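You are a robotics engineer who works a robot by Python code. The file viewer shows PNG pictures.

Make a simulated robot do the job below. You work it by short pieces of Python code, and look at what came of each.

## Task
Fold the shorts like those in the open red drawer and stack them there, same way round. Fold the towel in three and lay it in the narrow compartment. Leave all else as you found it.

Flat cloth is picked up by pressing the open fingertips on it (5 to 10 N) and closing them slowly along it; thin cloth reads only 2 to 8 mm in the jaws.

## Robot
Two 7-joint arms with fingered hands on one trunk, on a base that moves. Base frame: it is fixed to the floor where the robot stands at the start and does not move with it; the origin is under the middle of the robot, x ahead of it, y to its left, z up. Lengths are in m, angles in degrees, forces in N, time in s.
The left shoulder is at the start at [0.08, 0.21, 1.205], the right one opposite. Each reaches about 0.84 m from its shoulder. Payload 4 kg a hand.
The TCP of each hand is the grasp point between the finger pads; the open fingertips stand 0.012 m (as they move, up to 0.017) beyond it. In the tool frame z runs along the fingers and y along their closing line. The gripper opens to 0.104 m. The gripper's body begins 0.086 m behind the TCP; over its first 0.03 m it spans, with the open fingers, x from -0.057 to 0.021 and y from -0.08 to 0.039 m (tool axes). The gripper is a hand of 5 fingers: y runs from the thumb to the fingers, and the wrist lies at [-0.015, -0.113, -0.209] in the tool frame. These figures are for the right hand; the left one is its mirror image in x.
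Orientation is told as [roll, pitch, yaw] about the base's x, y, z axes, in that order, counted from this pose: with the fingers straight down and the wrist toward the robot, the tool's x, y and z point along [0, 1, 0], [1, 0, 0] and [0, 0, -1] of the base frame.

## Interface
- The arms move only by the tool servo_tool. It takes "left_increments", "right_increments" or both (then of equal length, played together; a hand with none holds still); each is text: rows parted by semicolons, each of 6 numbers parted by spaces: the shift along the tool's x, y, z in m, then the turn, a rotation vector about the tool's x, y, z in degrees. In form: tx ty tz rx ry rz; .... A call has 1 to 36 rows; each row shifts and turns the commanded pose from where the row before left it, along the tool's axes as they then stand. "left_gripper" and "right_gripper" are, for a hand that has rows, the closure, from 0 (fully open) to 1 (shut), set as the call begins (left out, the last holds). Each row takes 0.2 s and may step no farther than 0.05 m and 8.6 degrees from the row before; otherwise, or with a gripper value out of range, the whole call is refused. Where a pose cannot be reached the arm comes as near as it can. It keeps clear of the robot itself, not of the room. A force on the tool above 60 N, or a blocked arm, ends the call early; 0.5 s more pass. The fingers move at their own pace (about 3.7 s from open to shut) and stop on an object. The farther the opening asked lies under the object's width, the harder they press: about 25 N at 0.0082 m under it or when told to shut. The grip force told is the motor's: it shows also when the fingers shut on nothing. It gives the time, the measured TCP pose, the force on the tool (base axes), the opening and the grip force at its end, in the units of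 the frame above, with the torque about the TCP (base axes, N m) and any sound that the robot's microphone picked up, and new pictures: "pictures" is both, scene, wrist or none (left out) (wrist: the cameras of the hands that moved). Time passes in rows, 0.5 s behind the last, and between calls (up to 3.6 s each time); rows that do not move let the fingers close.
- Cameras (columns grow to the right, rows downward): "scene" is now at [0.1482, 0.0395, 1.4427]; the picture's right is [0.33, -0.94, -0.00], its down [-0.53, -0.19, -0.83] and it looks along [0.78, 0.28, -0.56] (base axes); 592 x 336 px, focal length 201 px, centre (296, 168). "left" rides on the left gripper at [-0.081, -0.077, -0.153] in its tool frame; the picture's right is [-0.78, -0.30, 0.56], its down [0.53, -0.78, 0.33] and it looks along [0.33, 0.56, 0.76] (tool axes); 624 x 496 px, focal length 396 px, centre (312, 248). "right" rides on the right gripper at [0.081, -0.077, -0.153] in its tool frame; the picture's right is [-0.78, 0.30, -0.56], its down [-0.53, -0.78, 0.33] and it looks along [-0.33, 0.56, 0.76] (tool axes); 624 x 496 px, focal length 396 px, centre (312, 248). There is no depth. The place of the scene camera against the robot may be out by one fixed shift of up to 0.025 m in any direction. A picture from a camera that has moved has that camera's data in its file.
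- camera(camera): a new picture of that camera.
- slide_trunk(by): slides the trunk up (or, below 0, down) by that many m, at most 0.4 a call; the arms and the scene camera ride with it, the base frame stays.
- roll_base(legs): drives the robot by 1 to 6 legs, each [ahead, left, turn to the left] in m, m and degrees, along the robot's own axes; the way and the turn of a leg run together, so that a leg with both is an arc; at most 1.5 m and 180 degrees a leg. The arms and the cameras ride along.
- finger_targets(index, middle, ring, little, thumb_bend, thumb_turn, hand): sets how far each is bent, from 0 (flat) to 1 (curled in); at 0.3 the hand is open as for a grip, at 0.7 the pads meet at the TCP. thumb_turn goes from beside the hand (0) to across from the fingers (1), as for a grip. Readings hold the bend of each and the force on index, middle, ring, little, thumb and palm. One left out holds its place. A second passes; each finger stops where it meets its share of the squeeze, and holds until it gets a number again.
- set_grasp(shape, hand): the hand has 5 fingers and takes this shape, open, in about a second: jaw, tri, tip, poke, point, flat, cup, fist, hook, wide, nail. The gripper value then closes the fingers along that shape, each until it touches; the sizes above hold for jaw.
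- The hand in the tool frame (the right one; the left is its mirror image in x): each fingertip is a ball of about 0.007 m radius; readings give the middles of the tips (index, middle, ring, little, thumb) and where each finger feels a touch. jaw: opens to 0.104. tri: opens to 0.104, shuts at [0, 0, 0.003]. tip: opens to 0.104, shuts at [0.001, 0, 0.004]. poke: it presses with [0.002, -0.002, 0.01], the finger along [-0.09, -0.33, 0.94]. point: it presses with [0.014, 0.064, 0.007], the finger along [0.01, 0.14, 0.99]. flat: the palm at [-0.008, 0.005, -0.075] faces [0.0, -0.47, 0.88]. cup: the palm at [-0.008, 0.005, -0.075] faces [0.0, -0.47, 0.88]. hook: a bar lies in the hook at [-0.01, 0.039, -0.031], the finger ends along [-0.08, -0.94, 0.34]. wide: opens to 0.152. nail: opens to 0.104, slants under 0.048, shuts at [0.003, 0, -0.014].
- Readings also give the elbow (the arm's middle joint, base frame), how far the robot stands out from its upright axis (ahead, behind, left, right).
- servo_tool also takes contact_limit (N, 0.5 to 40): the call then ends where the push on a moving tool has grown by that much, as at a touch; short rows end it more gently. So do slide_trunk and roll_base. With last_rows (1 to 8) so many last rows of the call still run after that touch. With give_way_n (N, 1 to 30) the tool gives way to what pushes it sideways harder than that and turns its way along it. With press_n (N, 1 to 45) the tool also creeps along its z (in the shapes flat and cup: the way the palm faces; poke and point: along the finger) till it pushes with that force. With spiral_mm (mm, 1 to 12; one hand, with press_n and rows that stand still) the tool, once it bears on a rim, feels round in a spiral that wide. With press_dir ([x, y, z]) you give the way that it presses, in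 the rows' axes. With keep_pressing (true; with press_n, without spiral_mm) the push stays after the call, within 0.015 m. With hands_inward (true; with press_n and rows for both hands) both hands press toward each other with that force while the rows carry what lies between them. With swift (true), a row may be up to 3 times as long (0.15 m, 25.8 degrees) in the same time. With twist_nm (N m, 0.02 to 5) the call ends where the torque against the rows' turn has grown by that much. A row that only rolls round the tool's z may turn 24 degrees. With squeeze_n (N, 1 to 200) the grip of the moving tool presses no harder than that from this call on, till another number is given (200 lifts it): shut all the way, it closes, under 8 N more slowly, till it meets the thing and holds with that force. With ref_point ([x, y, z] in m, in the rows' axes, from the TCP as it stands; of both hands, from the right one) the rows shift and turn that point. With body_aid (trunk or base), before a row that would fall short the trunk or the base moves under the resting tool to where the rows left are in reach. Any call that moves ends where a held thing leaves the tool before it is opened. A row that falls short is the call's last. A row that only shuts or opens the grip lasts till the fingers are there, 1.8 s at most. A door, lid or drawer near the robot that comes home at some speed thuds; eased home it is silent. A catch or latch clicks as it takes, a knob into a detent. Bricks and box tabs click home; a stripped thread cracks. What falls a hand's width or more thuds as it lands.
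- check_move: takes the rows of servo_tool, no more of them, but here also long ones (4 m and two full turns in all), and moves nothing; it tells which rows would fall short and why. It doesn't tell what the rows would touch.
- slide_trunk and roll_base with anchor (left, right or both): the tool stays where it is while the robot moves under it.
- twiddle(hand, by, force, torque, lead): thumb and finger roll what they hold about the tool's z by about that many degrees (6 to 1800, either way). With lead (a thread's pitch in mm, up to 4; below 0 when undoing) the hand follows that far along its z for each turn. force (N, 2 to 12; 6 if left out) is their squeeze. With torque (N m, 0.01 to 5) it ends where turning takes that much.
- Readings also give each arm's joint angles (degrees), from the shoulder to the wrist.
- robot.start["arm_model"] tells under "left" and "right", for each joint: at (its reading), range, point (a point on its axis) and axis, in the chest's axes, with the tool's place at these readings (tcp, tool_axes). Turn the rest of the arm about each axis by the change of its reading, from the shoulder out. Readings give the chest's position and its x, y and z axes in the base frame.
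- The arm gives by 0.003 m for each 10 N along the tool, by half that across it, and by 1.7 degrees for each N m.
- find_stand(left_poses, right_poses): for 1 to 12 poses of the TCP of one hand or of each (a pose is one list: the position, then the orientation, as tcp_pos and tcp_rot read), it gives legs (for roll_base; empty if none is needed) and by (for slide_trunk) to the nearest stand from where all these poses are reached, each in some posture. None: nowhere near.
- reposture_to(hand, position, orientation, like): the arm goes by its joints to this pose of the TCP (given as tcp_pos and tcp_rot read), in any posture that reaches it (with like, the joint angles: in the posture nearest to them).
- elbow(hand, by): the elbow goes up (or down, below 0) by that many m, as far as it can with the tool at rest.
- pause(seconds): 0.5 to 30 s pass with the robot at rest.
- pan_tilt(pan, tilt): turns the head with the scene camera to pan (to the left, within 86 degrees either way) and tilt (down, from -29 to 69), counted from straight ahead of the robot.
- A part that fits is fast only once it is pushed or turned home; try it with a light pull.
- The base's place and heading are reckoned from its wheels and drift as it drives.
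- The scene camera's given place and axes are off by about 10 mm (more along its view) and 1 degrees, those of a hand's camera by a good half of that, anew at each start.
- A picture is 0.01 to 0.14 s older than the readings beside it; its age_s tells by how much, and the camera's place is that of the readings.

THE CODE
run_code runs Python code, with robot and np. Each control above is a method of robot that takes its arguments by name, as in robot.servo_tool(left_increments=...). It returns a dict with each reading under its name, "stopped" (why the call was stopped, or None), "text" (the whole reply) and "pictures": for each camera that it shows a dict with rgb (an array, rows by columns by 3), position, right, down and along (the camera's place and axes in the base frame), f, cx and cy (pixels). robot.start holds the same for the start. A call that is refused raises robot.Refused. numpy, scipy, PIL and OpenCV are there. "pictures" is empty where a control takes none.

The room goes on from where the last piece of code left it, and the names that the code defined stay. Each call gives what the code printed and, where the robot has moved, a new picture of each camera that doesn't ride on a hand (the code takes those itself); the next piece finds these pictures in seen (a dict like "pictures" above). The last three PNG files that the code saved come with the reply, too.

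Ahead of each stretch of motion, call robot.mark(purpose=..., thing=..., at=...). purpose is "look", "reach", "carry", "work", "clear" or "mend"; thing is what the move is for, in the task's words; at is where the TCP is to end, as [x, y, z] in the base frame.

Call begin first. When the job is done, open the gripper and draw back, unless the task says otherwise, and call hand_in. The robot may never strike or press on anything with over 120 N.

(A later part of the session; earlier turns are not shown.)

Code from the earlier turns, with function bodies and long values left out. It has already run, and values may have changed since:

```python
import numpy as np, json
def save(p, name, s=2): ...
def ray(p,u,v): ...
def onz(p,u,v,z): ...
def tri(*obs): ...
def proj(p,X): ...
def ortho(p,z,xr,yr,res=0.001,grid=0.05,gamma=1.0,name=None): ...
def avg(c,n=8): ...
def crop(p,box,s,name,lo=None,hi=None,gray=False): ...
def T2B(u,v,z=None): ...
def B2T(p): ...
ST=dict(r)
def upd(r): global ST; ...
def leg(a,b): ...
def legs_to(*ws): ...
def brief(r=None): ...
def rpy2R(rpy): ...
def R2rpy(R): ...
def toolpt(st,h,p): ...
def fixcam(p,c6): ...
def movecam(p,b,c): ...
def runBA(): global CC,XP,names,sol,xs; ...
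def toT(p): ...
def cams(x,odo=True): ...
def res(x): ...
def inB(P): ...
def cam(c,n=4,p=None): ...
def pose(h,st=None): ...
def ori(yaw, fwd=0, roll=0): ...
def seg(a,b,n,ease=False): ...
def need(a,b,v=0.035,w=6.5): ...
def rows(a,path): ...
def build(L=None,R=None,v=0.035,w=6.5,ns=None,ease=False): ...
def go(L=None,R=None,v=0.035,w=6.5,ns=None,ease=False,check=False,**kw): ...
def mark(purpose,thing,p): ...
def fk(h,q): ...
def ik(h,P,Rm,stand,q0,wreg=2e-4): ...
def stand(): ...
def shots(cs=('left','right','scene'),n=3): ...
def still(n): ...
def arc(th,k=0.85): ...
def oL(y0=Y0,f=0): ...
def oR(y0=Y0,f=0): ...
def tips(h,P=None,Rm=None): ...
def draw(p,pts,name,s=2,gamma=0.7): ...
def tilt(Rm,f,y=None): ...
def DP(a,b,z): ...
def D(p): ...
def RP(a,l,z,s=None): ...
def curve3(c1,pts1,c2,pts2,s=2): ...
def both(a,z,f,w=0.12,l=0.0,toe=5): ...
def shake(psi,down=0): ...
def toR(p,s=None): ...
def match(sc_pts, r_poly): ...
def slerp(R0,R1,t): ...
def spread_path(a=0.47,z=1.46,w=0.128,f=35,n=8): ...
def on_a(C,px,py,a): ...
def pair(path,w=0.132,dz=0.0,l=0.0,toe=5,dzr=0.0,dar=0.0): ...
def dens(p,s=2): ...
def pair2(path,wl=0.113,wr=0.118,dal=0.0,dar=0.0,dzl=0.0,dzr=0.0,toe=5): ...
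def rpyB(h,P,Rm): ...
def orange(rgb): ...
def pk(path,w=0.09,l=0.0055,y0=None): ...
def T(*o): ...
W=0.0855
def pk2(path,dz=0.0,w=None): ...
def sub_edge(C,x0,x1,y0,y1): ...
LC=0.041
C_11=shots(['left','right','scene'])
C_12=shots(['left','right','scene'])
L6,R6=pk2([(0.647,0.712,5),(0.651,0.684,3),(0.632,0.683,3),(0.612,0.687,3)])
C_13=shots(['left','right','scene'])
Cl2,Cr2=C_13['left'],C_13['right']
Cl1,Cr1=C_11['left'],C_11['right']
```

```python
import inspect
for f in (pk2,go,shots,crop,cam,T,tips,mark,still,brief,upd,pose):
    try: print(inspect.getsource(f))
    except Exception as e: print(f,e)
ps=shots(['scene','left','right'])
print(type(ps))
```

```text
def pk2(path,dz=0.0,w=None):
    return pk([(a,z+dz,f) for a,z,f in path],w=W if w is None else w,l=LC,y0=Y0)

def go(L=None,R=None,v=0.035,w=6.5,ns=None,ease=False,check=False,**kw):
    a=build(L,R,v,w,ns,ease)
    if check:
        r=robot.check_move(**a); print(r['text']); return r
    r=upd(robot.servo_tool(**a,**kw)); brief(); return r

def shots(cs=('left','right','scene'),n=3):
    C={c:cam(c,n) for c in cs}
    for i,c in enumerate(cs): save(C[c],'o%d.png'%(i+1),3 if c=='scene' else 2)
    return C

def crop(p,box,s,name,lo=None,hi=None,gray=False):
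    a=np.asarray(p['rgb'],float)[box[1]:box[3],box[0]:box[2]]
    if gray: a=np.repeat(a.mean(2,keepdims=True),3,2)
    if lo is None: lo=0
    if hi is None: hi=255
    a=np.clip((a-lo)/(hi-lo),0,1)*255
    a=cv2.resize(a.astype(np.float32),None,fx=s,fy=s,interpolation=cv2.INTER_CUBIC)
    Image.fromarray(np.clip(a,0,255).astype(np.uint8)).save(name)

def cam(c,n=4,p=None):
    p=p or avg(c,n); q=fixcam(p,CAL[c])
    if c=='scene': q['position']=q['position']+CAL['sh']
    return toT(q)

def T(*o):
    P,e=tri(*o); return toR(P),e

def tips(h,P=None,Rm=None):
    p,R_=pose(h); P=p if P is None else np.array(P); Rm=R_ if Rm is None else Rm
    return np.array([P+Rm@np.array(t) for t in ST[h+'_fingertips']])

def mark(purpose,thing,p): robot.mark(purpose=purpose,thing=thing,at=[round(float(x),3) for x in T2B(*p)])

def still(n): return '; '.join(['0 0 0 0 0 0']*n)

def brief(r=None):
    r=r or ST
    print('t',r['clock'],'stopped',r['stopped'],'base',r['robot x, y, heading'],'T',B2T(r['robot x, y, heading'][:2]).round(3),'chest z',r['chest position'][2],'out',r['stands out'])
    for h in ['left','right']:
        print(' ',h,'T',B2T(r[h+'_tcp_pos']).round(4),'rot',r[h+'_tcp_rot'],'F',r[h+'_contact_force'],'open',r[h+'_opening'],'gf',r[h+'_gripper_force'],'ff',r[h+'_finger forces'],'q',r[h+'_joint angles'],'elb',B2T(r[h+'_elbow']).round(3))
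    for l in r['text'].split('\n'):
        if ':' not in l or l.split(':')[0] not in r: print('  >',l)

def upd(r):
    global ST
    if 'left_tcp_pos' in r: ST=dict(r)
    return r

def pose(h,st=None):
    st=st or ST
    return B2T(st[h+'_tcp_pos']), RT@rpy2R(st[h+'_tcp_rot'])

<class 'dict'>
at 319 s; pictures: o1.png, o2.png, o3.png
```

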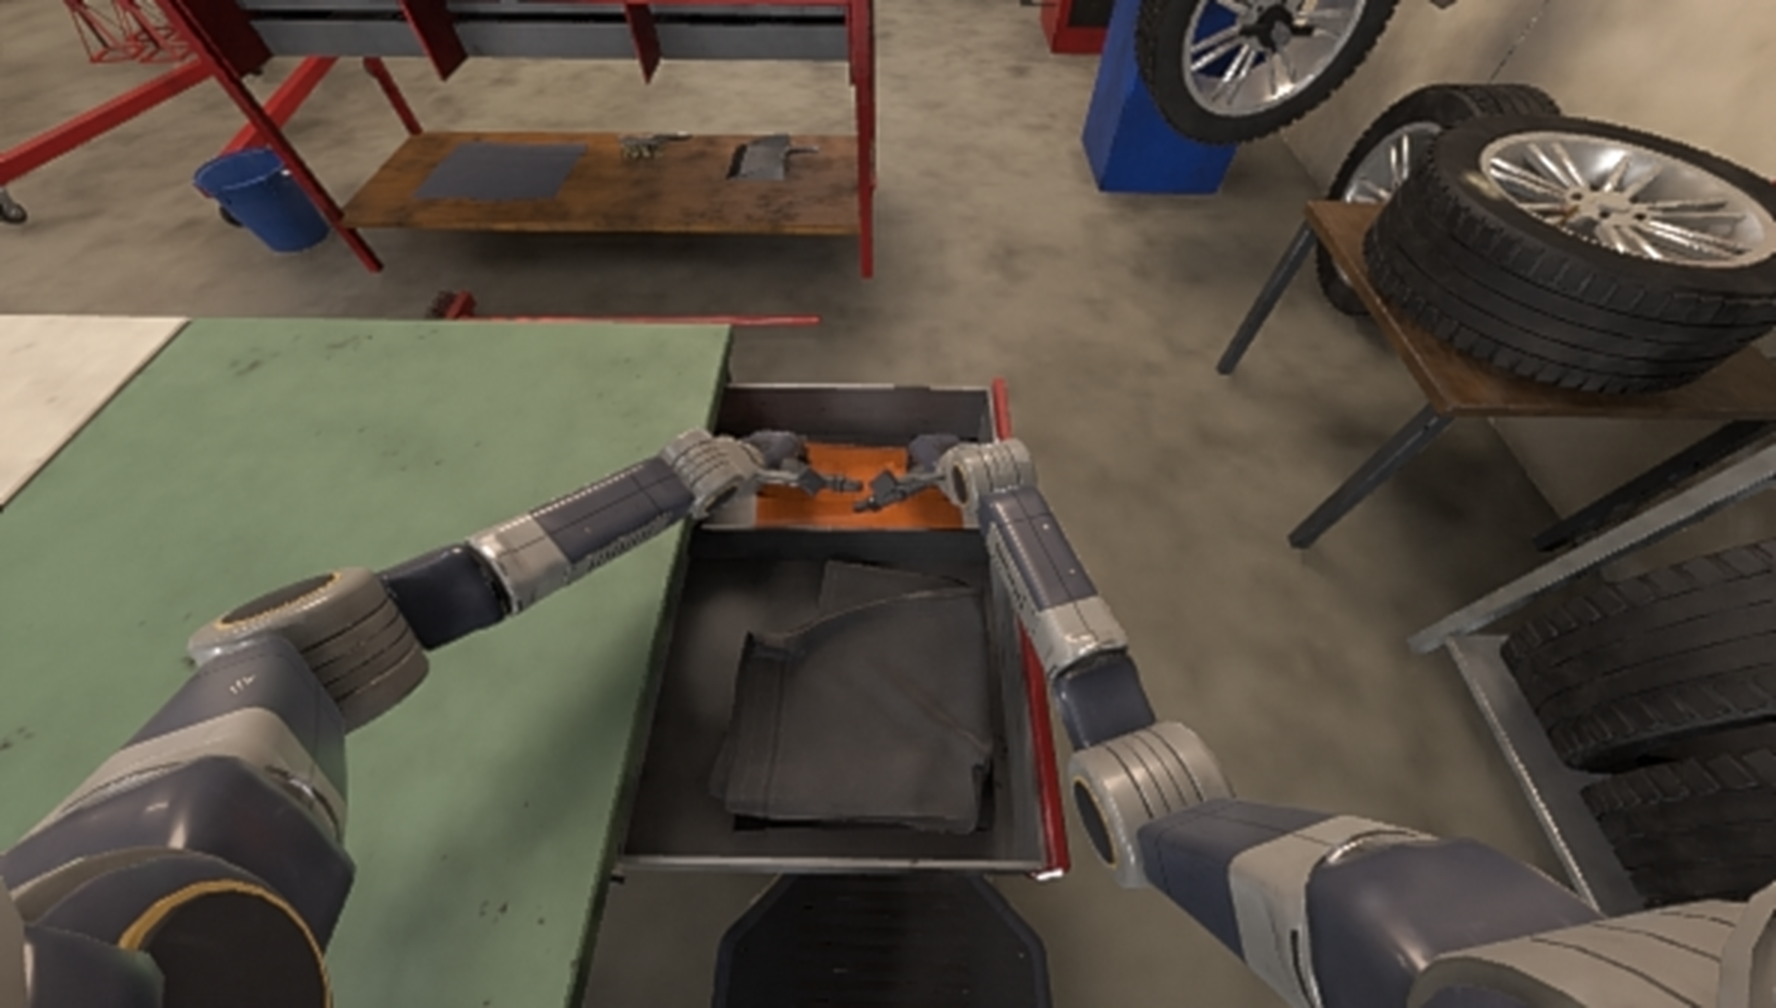

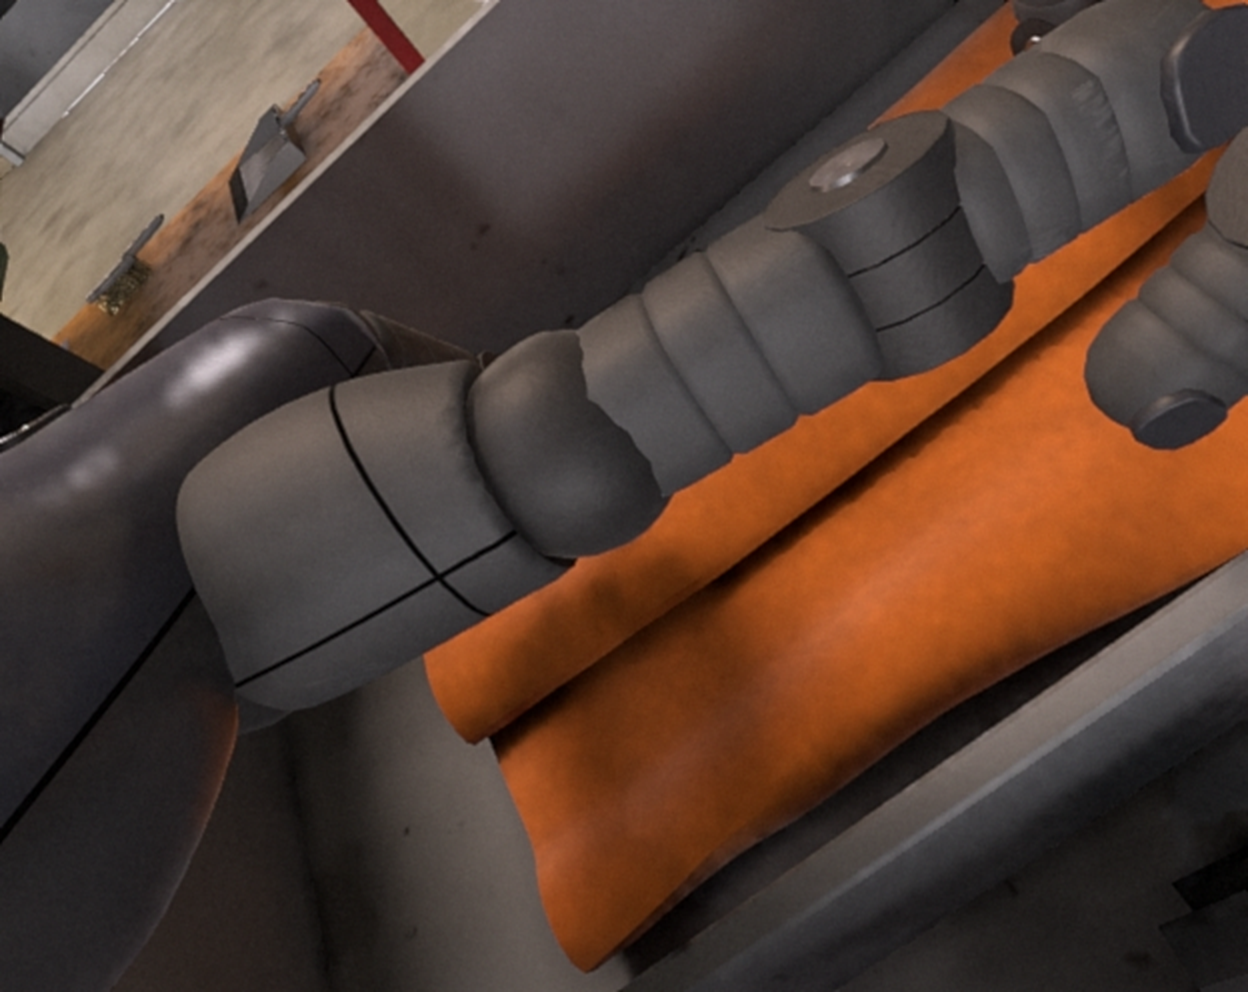

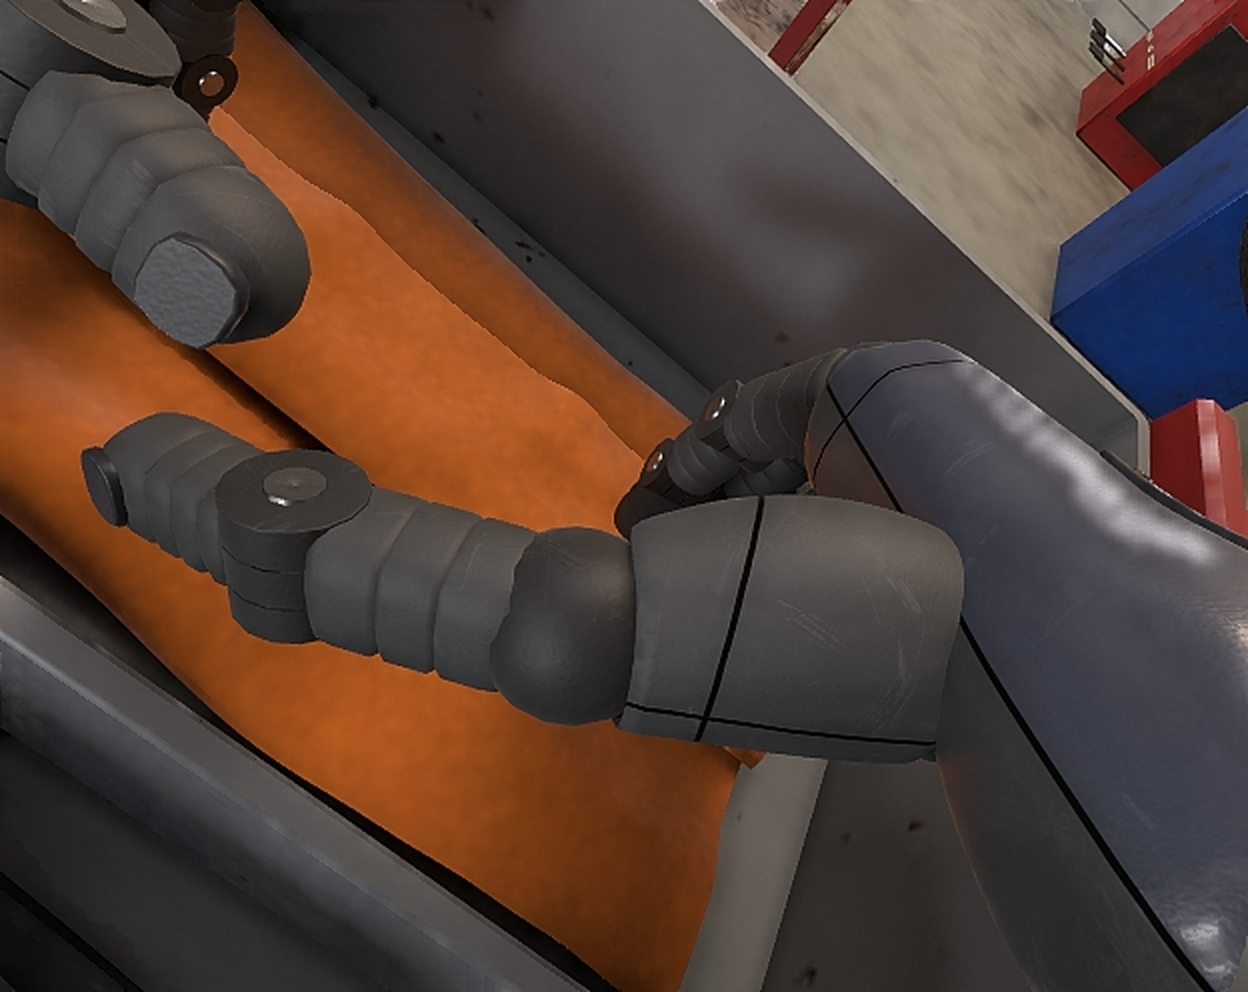

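```python
for k in ST:
    if 'finger' in k or 'touch' in k or 'bend' in k: print(k,ST[k])
def show(a,z,f):
    Ls,Rs=pk2([(a,z,f)])
    for h,X in (('left',Ls),('right',Rs)):
        P,Rm=X[-1][0],X[-1][1]
        tp=tips(h,P,Rm)
        wr=np.array(P)+Rm@np.array([0.015 if h=='left' else -0.015,-0.113,-0.209])
        print(a,z,f,h,[toR(t).round(3).tolist() for t in tp],'wrist',toR(wr).round(3))
for q in [(0.612,0.687,3),(0.627,0.668,3),(0.58,0.668,3),(0.58,0.672,10),(0.58,0.672,-5)]: show(*q)
```

```text
left_bend [0.47, 0.47, 0.47, 0.45, 0.34, 0.02]
left_finger forces [0.0, 0.0, 0.0, 0.0, 0.1, 0.0]
left_fingertips [[-0.0059, 0.0371, 0.0048], [0.0113, 0.037, 0.0041], [0.0289, 0.0375, 0.0004], [0.0427, 0.0397, -0.0124], [-0.1079, -0.0277, -0.0794]]
right_bend [0.47, 0.47, 0.47, 0.46, 0.4, 0.24]
right_finger forces [0.1, 0.0, 0.0, 0.0, 0.0, 0.0]
right_fingertips [[0.0053, 0.0375, 0.0034], [-0.0112, 0.0366, 0.004], [-0.0282, 0.0385, -0.0003], [-0.0431, 0.0401, -0.0124], [0.0935, -0.0347, -0.0452]]
0.612 0.687 3 left [[0.648, 0.114, 0.685], [0.651, 0.131, 0.684], [0.654, 0.148, 0.686], [0.658, 0.163, 0.697], [0.563, 0.034, 0.776]] wrist [0.496 0.184 0.887]
0.612 0.687 3 right [[0.648, -0.032, 0.686], [0.65, -0.049, 0.684], [0.655, -0.065, 0.686], [0.659, -0.081, 0.697], [0.559, 0.036, 0.74]] wrist [ 0.497 -0.103  0.887]
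0.627 0.668 3 left [[0.663, 0.114, 0.666], [0.666, 0.131, 0.665], [0.669, 0.148, 0.667], [0.673, 0.163, 0.678], [0.578, 0.034, 0.757]] wrist [0.511 0.184 0.868]
0.627 0.668 3 right [[0.663, -0.032, 0.667], [0.665, -0.049, 0.665], [0.67, -0.065, 0.667], [0.674, -0.081, 0.678], [0.574, 0.036, 0.721]] wrist [ 0.512 -0.103  0.868]
0.58 0.668 3 left [[0.616, 0.114, 0.666], [0.619, 0.131, 0.665], [0.622, 0.148, 0.667], [0.626, 0.163, 0.678], [0.531, 0.034, 0.757]] wrist [0.464 0.184 0.868]
0.58 0.668 3 right [[0.616, -0.032, 0.667], [0.618, -0.049, 0.665], [0.623, -0.065, 0.667], [0.627, -0.081, 0.678], [0.527, 0.036, 0.721]] wrist [ 0.465 -0.103  0.868]
0.58 0.672 10 left [[0.616, 0.114, 0.674], [0.619, 0.131, 0.673], [0.622, 0.148, 0.675], [0.625, 0.163, 0.687], [0.521, 0.036, 0.756]] wrist [0.441 0.188 0.856]
0.58 0.672 10 right [[0.616, -0.032, 0.676], [0.618, -0.049, 0.673], [0.623, -0.065, 0.676], [0.625, -0.081, 0.687], [0.521, 0.035, 0.72]] wrist [ 0.442 -0.107  0.856]
0.58 0.672 -5 left [[0.615, 0.114, 0.665], [0.618, 0.131, 0.664], [0.621, 0.148, 0.665], [0.627, 0.163, 0.676], [0.544, 0.032, 0.764]] wrist [0.493 0.179 0.887]
0.58 0.672 -5 right [[0.616, -0.032, 0.666], [0.617, -0.049, 0.664], [0.622, -0.065, 0.666], [0.628, -0.081, 0.676], [0.535, 0.037, 0.73]] wrist [ 0.493 -0.097  0.887]
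at 319 s; pictures: none, as the robot has not moved
```

```python
Ls,Rs=pk2([(0.628,0.690,-2),(0.628,0.674,-2)])
c=go(L=Ls,R=Rs,ns=[2,4],check=True)
C0={c:cam(c,2) for c in ('left','right','scene')}
if 'short' not in c['text'] or 'no row' in c['text'].lower():
    mark('mend','towel',RP(0.628,LC,0.674))
    r=go(L=Ls,R=Rs,ns=[2,4],contact_limit=5)
    C1=shots(['scene','left','right'])
    crop(C1['scene'],(215,95,365,215),8,'o1.png')
```

```text
every row is in reach
left fingertips at the last pose, as now bent (base frame): [[0.339, -0.268, 0.669], [0.353, -0.277, 0.667], [0.366, -0.288, 0.669], [0.378, -0.3, 0.68], [0.299, -0.164, 0.765]]
right fingertips at the last pose, as now bent (base frame): [[0.208, -0.205, 0.669], [0.192, -0.2, 0.667], [0.175, -0.197, 0.669], [0.159, -0.195, 0.679], [0.306, -0.159, 0.73]]
t 321.0 stopped None base [0.521, 0.3805, -115.4] T [0.345 0.545] chest z 1.1589 out [0.7, 0.27, 0.41, 0.28]
  left T [ 0.4282 -0.0909  0.6737] rot [-6.0, 2.0, -125.2] F [0.4, 0.1, -0.7] open 0.1333 gf 0.0 ff [0.1, 0.0, 0.0, 0.0, 0.0, 0.0] q [27.2, 57.2, -95.8, 52.3, 50.4, -32.6, 34.9] elb [0.667 0.221 0.998]
  right T [ 0.258  -0.0786  0.6732] rot [6.0, 2.1, -105.3] F [1.0, 0.0, 1.5] open 0.1085 gf 0.1 ff [0.0, 0.1, 0.0, 0.0, 0.0, 0.0] q [-10.1, 35.3, -8.3, 47.8, 6.6, -47.4, 7.3] elb [0.144 0.318 0.903]
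at 321 s; pictures: scene, o2.png, o3.png, o1.png
```

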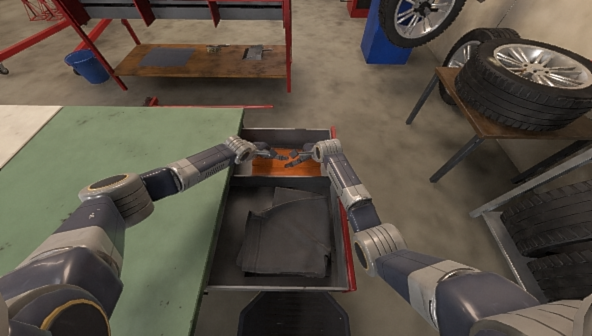

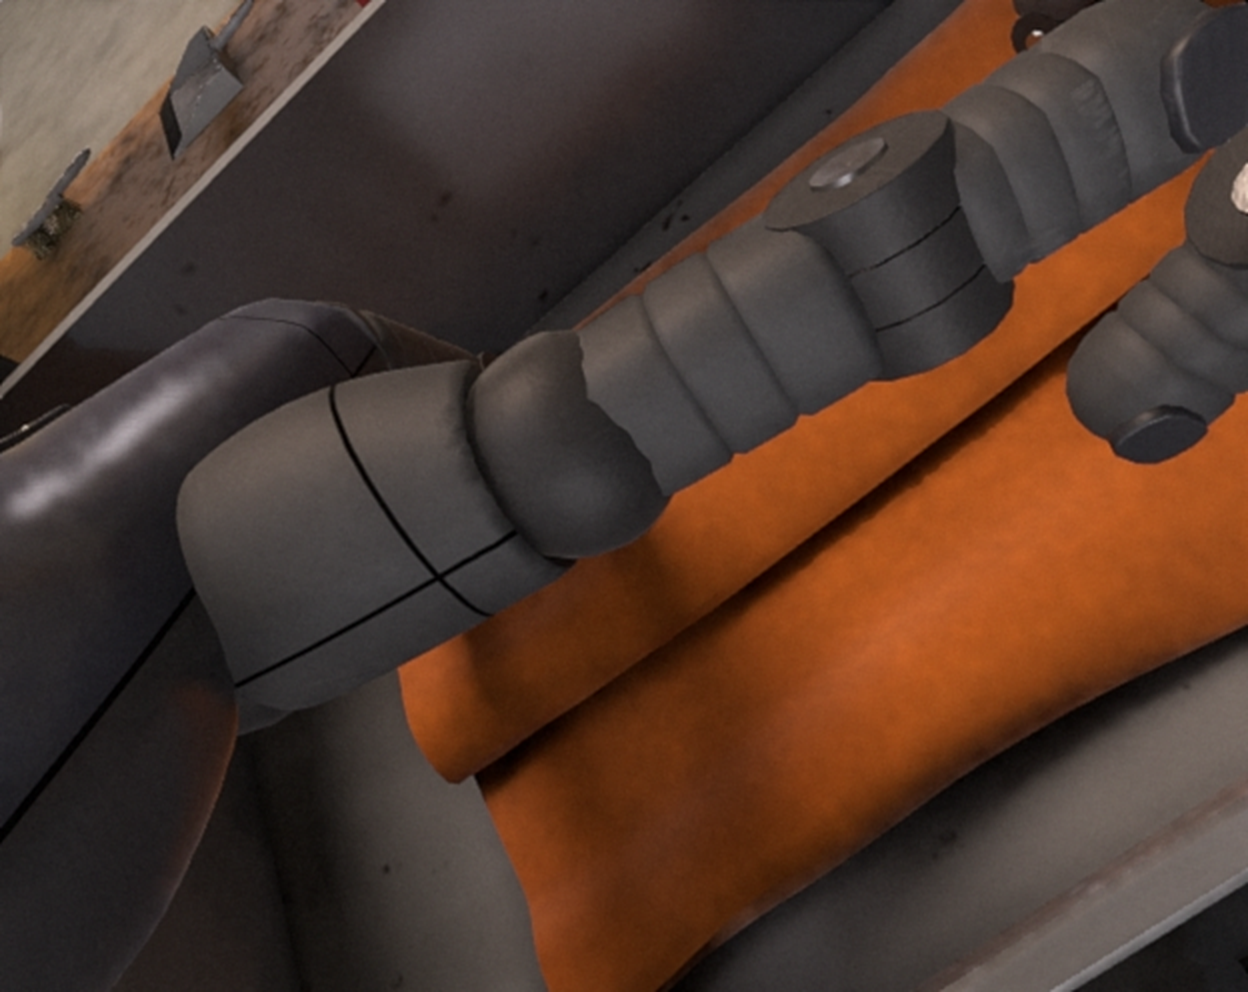

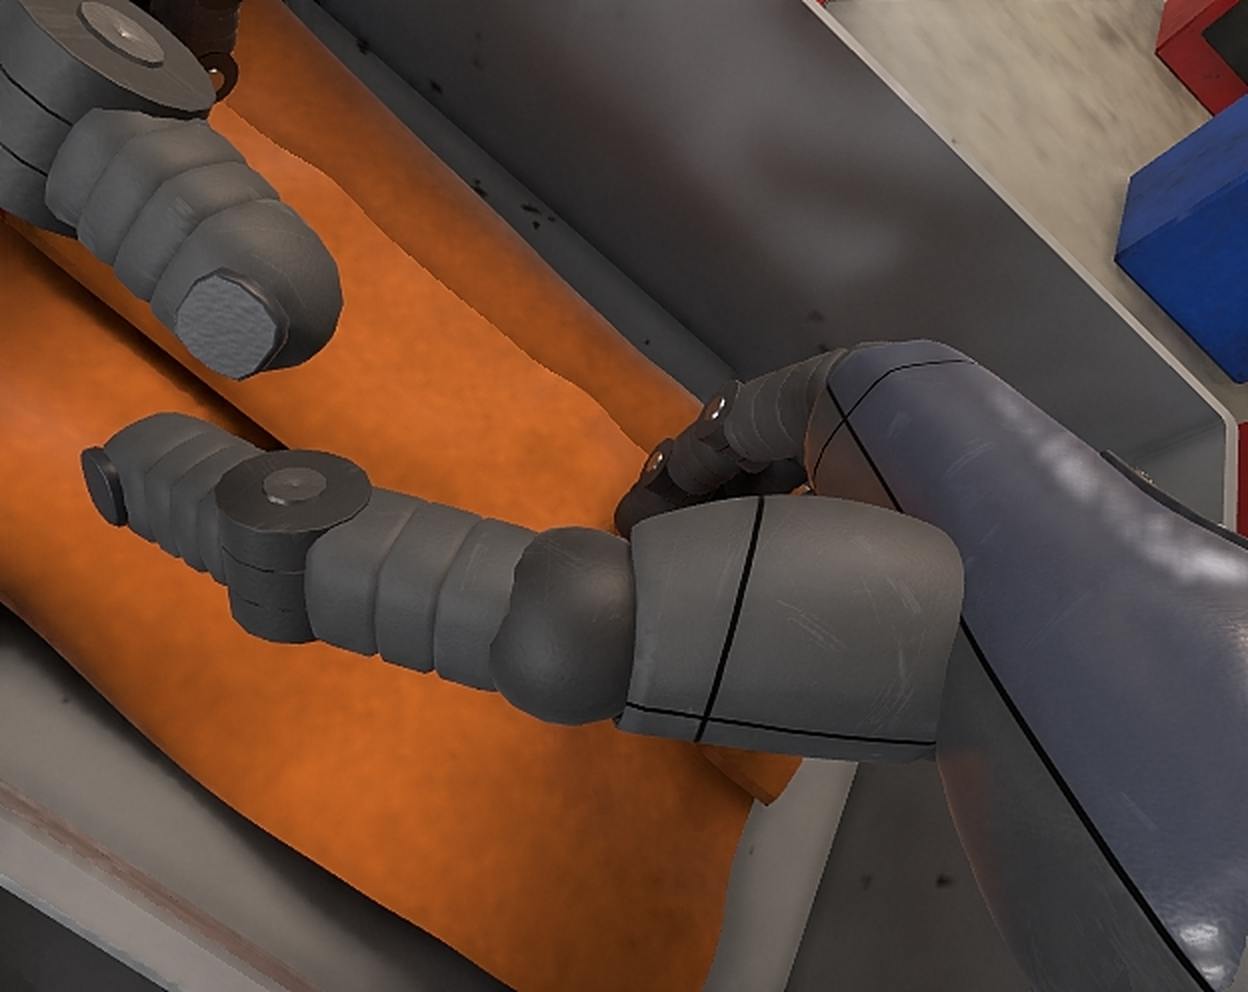

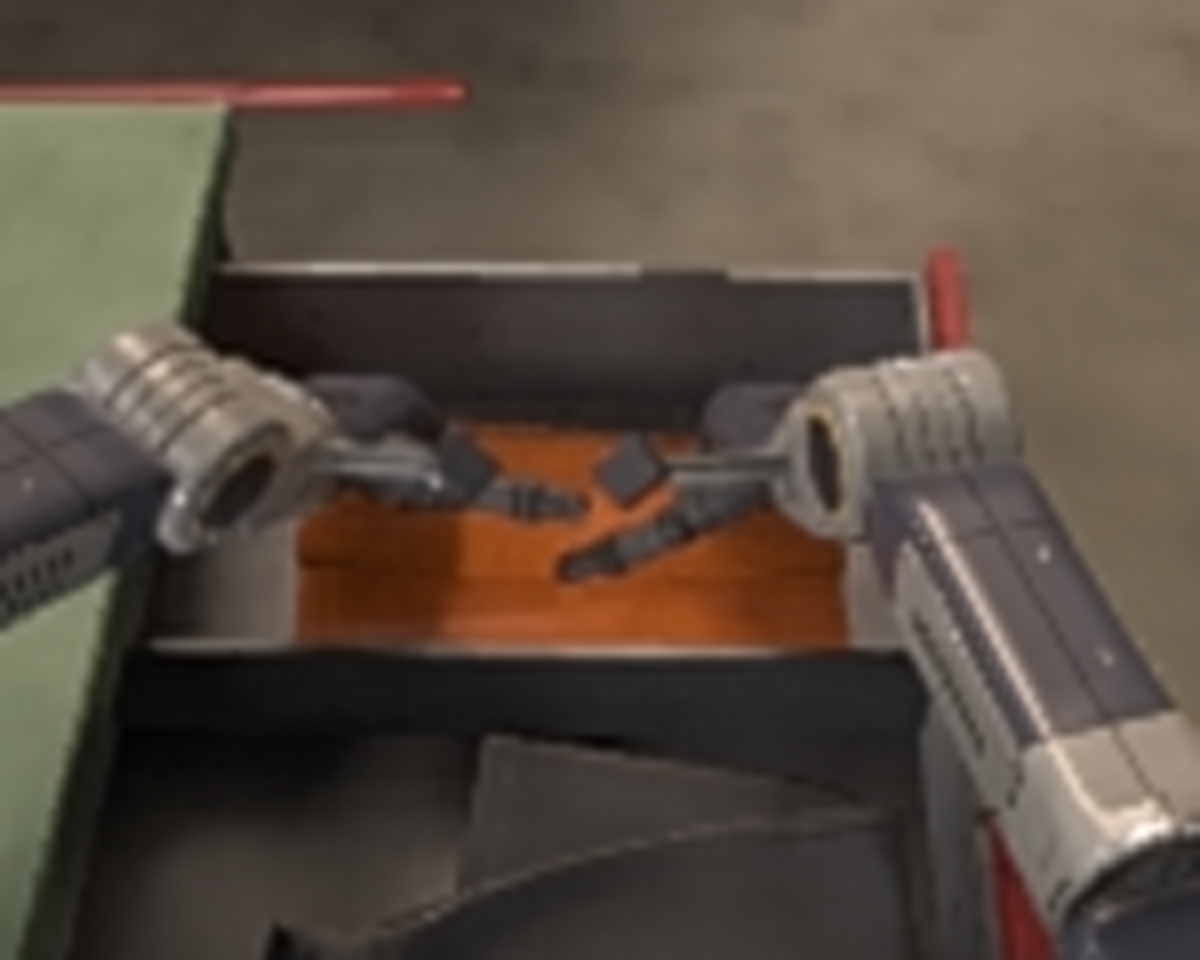

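```python
def t2(c,p0,p1):
    return T((C0[c],p0[0]/2,p0[1]/2),(C1[c],p1[0]/2,p1[1]/2))
try:
    for nm,c,p0,p1 in [('floor spot','right',(630,363),(647,342)),('floor spot2','right',(372,102),(362,45)),('floor3','right',(527,260),(537,224)),('kink','right',(562,386),(575,386)),('loop end R','right',(752,766),(768,804)),('loop end L','left',(475,743),(457,782)),('floorL','left',(407,831),(386,869))]:
        P,e=t2(c,p0,p1); print(nm,P.round(4),e)
except Exception as ex: print(ex)
crop(C1['right'],(250,170,410,300),7,'o1.png')
crop(C0['right'],(250,170,410,300),7,'o2.png')
```

```text
floor spot [ 0.742 -0.006  0.639] [0.0001, 0.0001]
floor spot2 [0.758 0.128 0.639] [0.0003, 0.0003]
floor3 [0.764 0.051 0.624] [0.0, 0.0]
kink [0.68  0.007 0.671] [0.0016, 0.0016]
loop end R [ 0.626 -0.102  0.658] [0.0002, 0.0002]
loop end L [0.631 0.187 0.655] [0.0003, 0.0003]
floorL [0.631 0.229 0.64 ] [0.0003, 0.0003]
at 321 s; pictures: o1.png, o2.png
```

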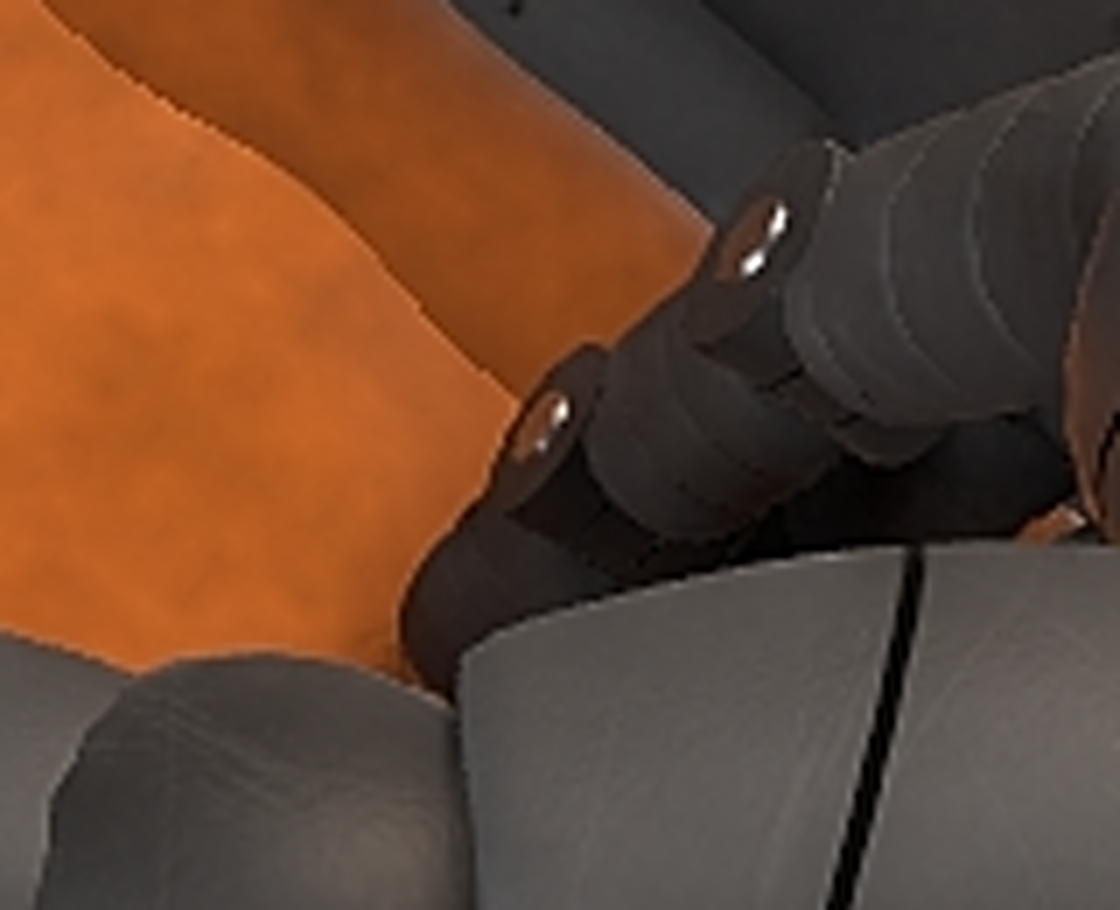

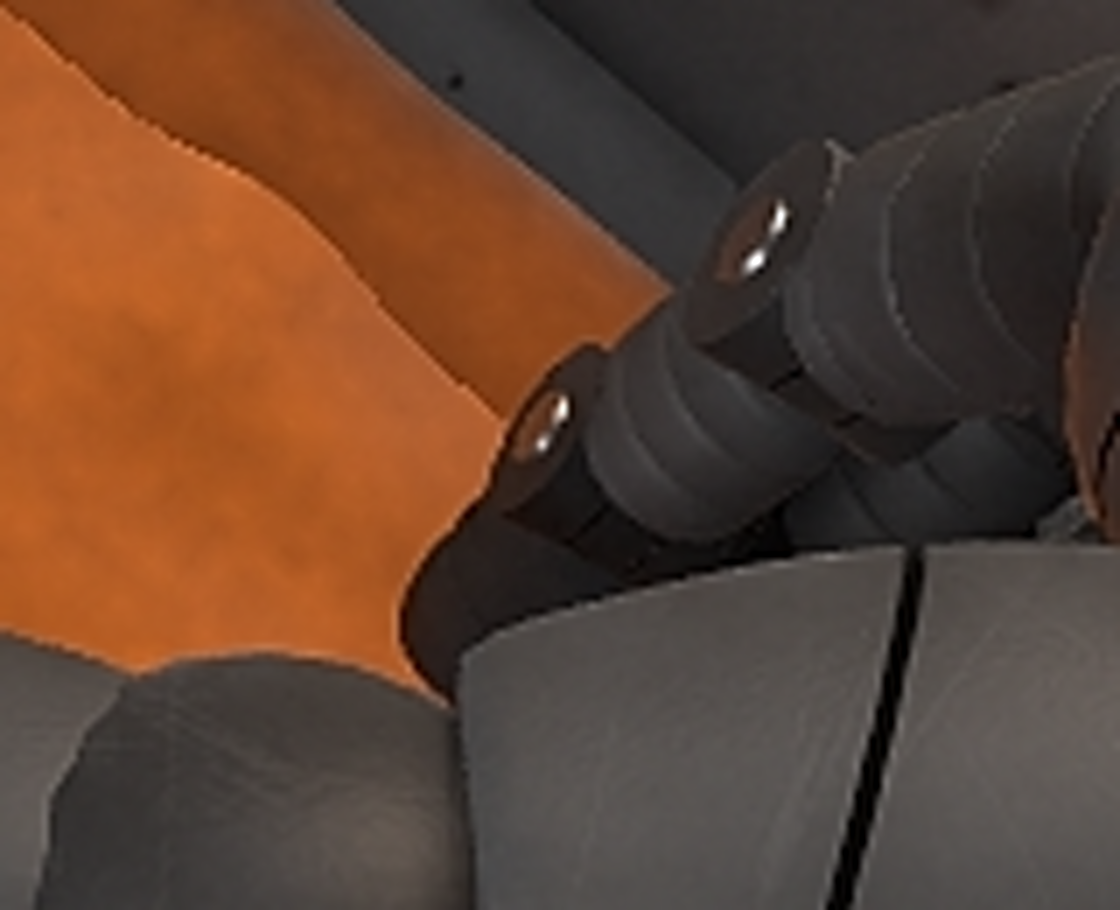

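```python
Ls,Rs=pk2([(0.628,0.667,-2.5)])
mark('mend','towel',RP(0.628,LC,0.667))
r=go(L=Ls,R=Rs,ns=[3],contact_limit=5)
C2=shots(['scene','left','right'])
crop(C2['right'],(250,170,410,300),7,'o1.png')
for k in ST:
    if 'touch' in k or 'bend' in k or 'feel' in k: print(k,ST[k])
```

```text
t 322.0 stopped None base [0.5209, 0.3805, -115.4] T [0.345 0.545] chest z 1.159 out [0.7, 0.27, 0.41, 0.28]
  left T [ 0.4288 -0.09    0.6679] rot [-6.1, 2.3, -125.2] F [-1.0, -0.8, 2.1] open 0.1333 gf 0.1 ff [0.0, 0.0, 0.0, 0.0, 0.0, 0.0] q [26.6, 56.7, -95.7, 50.9, 51.4, -32.0, 33.6] elb [0.664 0.221 0.996]
  right T [ 0.2587 -0.079   0.6682] rot [6.1, 2.4, -105.4] F [0.0, 0.6, 3.1] open 0.1085 gf 0.0 ff [0.1, 0.0, 0.0, 0.0, 0.1, 0.0] q [-10.3, 35.9, -8.3, 46.0, 6.7, -46.5, 7.4] elb [0.145 0.316 0.905]
left_bend [0.46, 0.47, 0.47, 0.45, 0.34, 0.02]
right_bend [0.47, 0.47, 0.47, 0.46, 0.4, 0.24]
at 322 s; pictures: scene, o2.png, o3.png, o1.png
```

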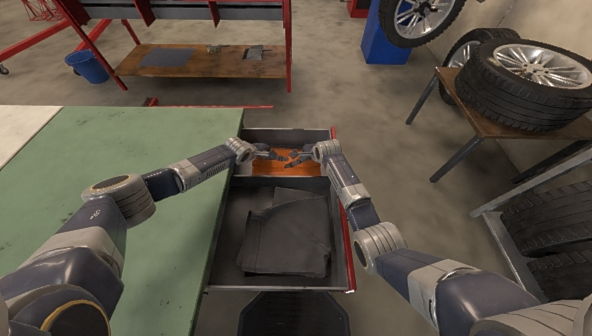

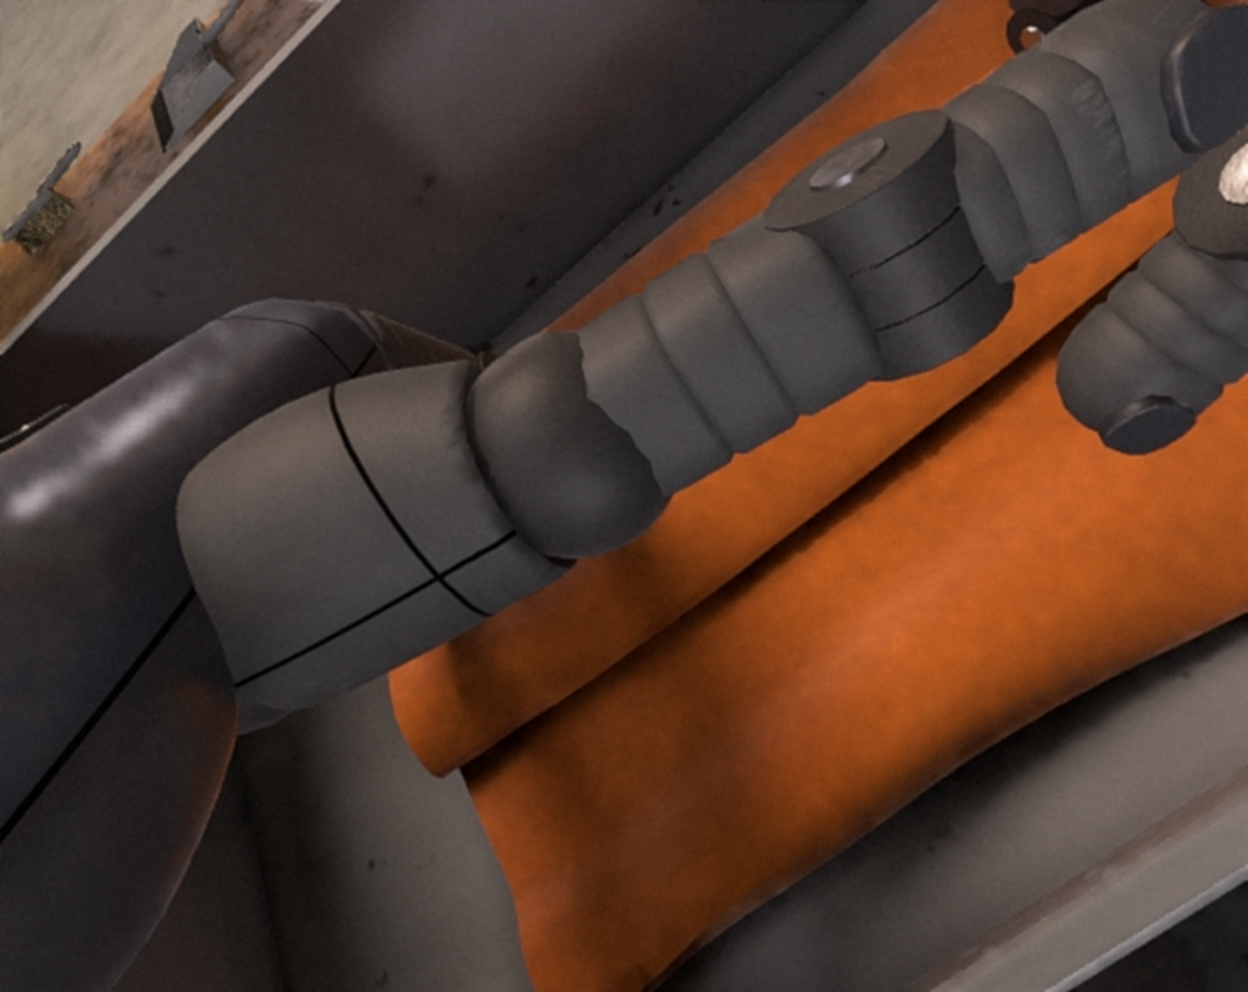

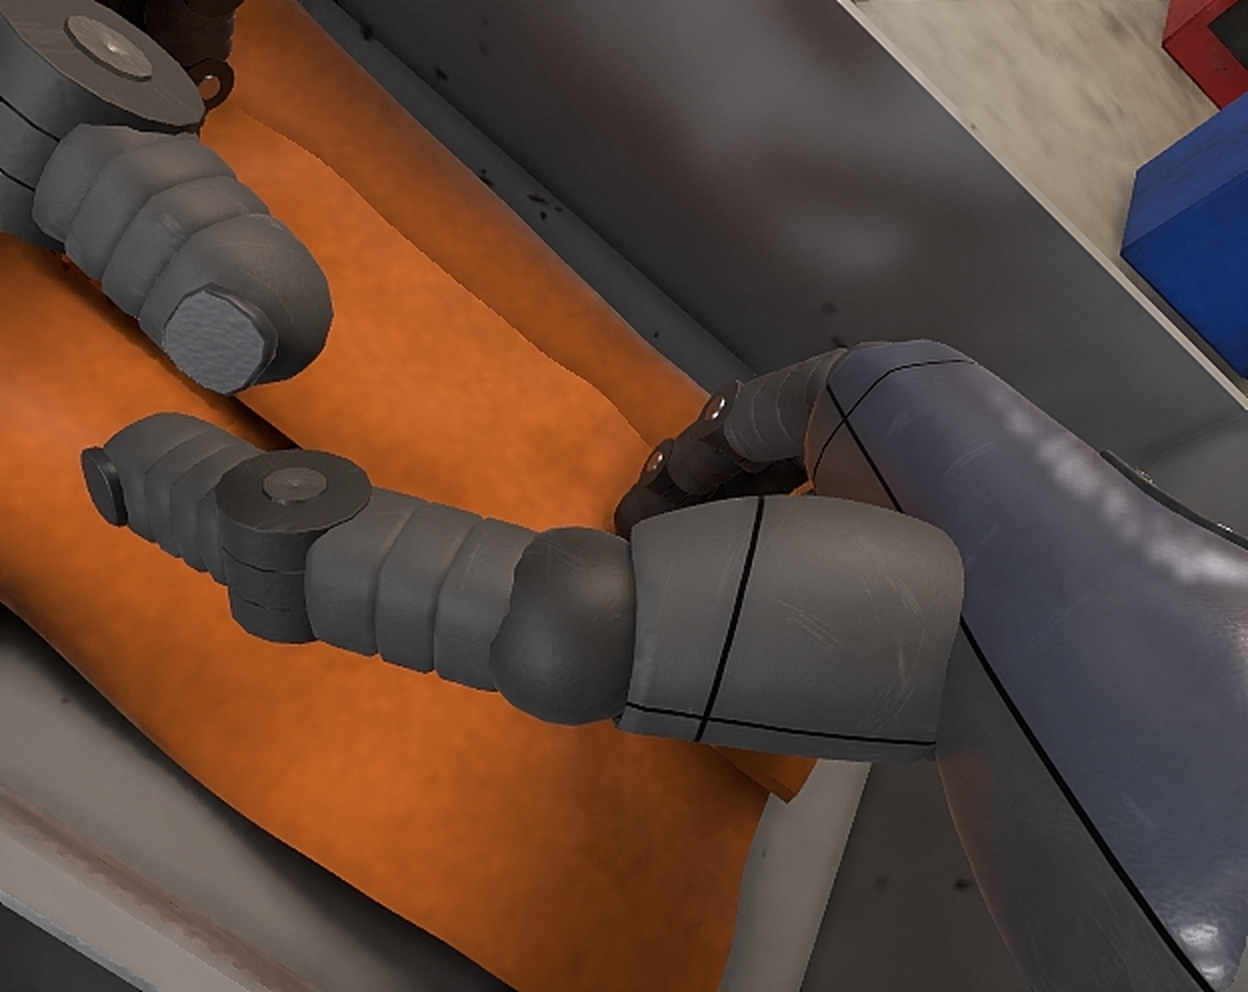

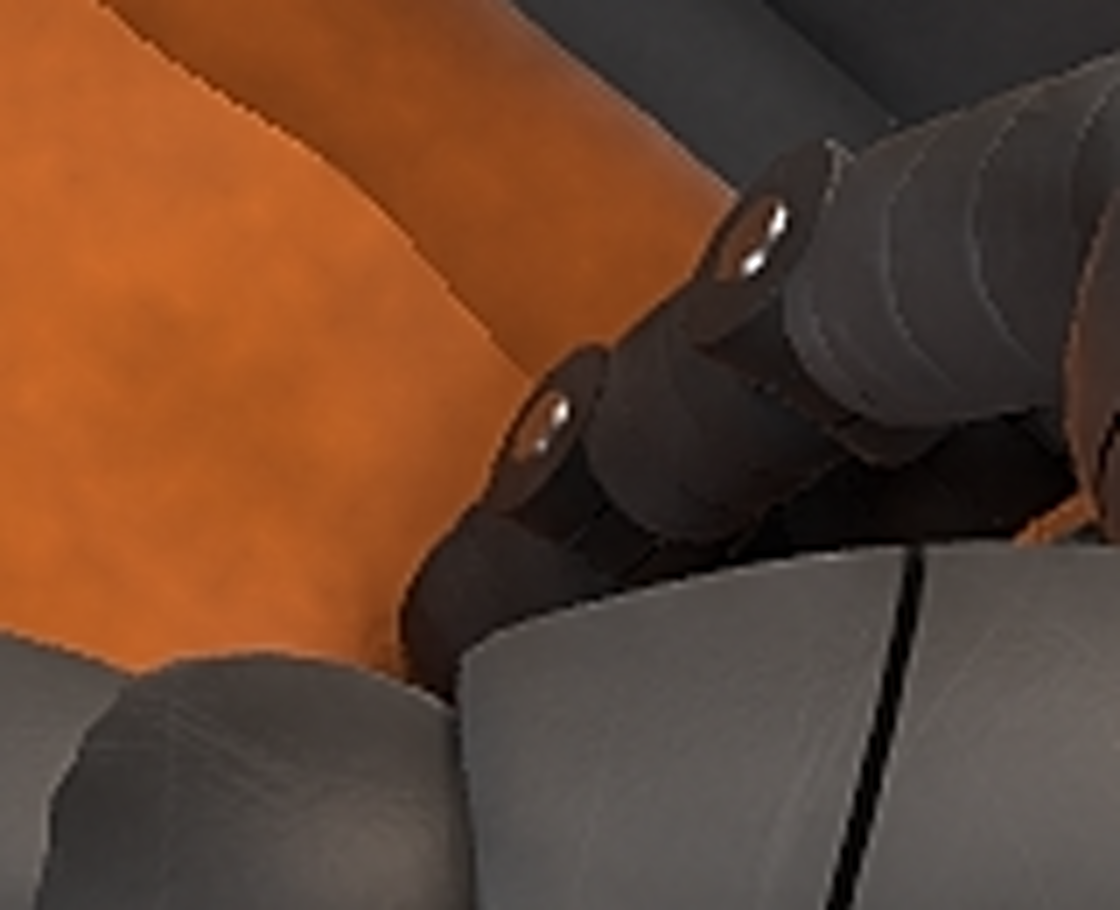

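```python
Ls,Rs=pk2([(0.598,0.6675,-5)])
mark('mend','towel',RP(0.598,LC,0.6675))
r=go(L=Ls,R=Rs,ns=[6],contact_limit=9)
C3=shots(['scene','left','right'])
crop(C3['scene'],(215,95,365,215),8,'o1.png')
```

```text
t 323.7 stopped None base [0.521, 0.3805, -115.4] T [0.345 0.545] chest z 1.159 out [0.67, 0.27, 0.42, 0.28]
  left T [ 0.4315 -0.0613  0.668 ] rot [-5.8, 4.8, -125.2] F [-0.7, -2.1, 2.0] open 0.1333 gf 0.1 ff [0.0, 0.0, 0.0, 0.1, 0.0, 0.1] q [30.7, 55.7, -97.0, 57.9, 47.4, -36.6, 37.2] elb [0.679 0.232 0.992]
  right T [ 0.2599 -0.0489  0.6683] rot [5.9, 4.6, -104.8] F [-0.8, -0.3, 4.2] open 0.1085 gf 0.0 ff [0.1, 0.1, 0.0, 0.0, 0.1, 0.1] q [-10.2, 31.2, -8.6, 53.8, 5.9, -51.8, 8.1] elb [0.142 0.338 0.892]
at 324 s; pictures: scene, o2.png, o3.png, o1.png
```

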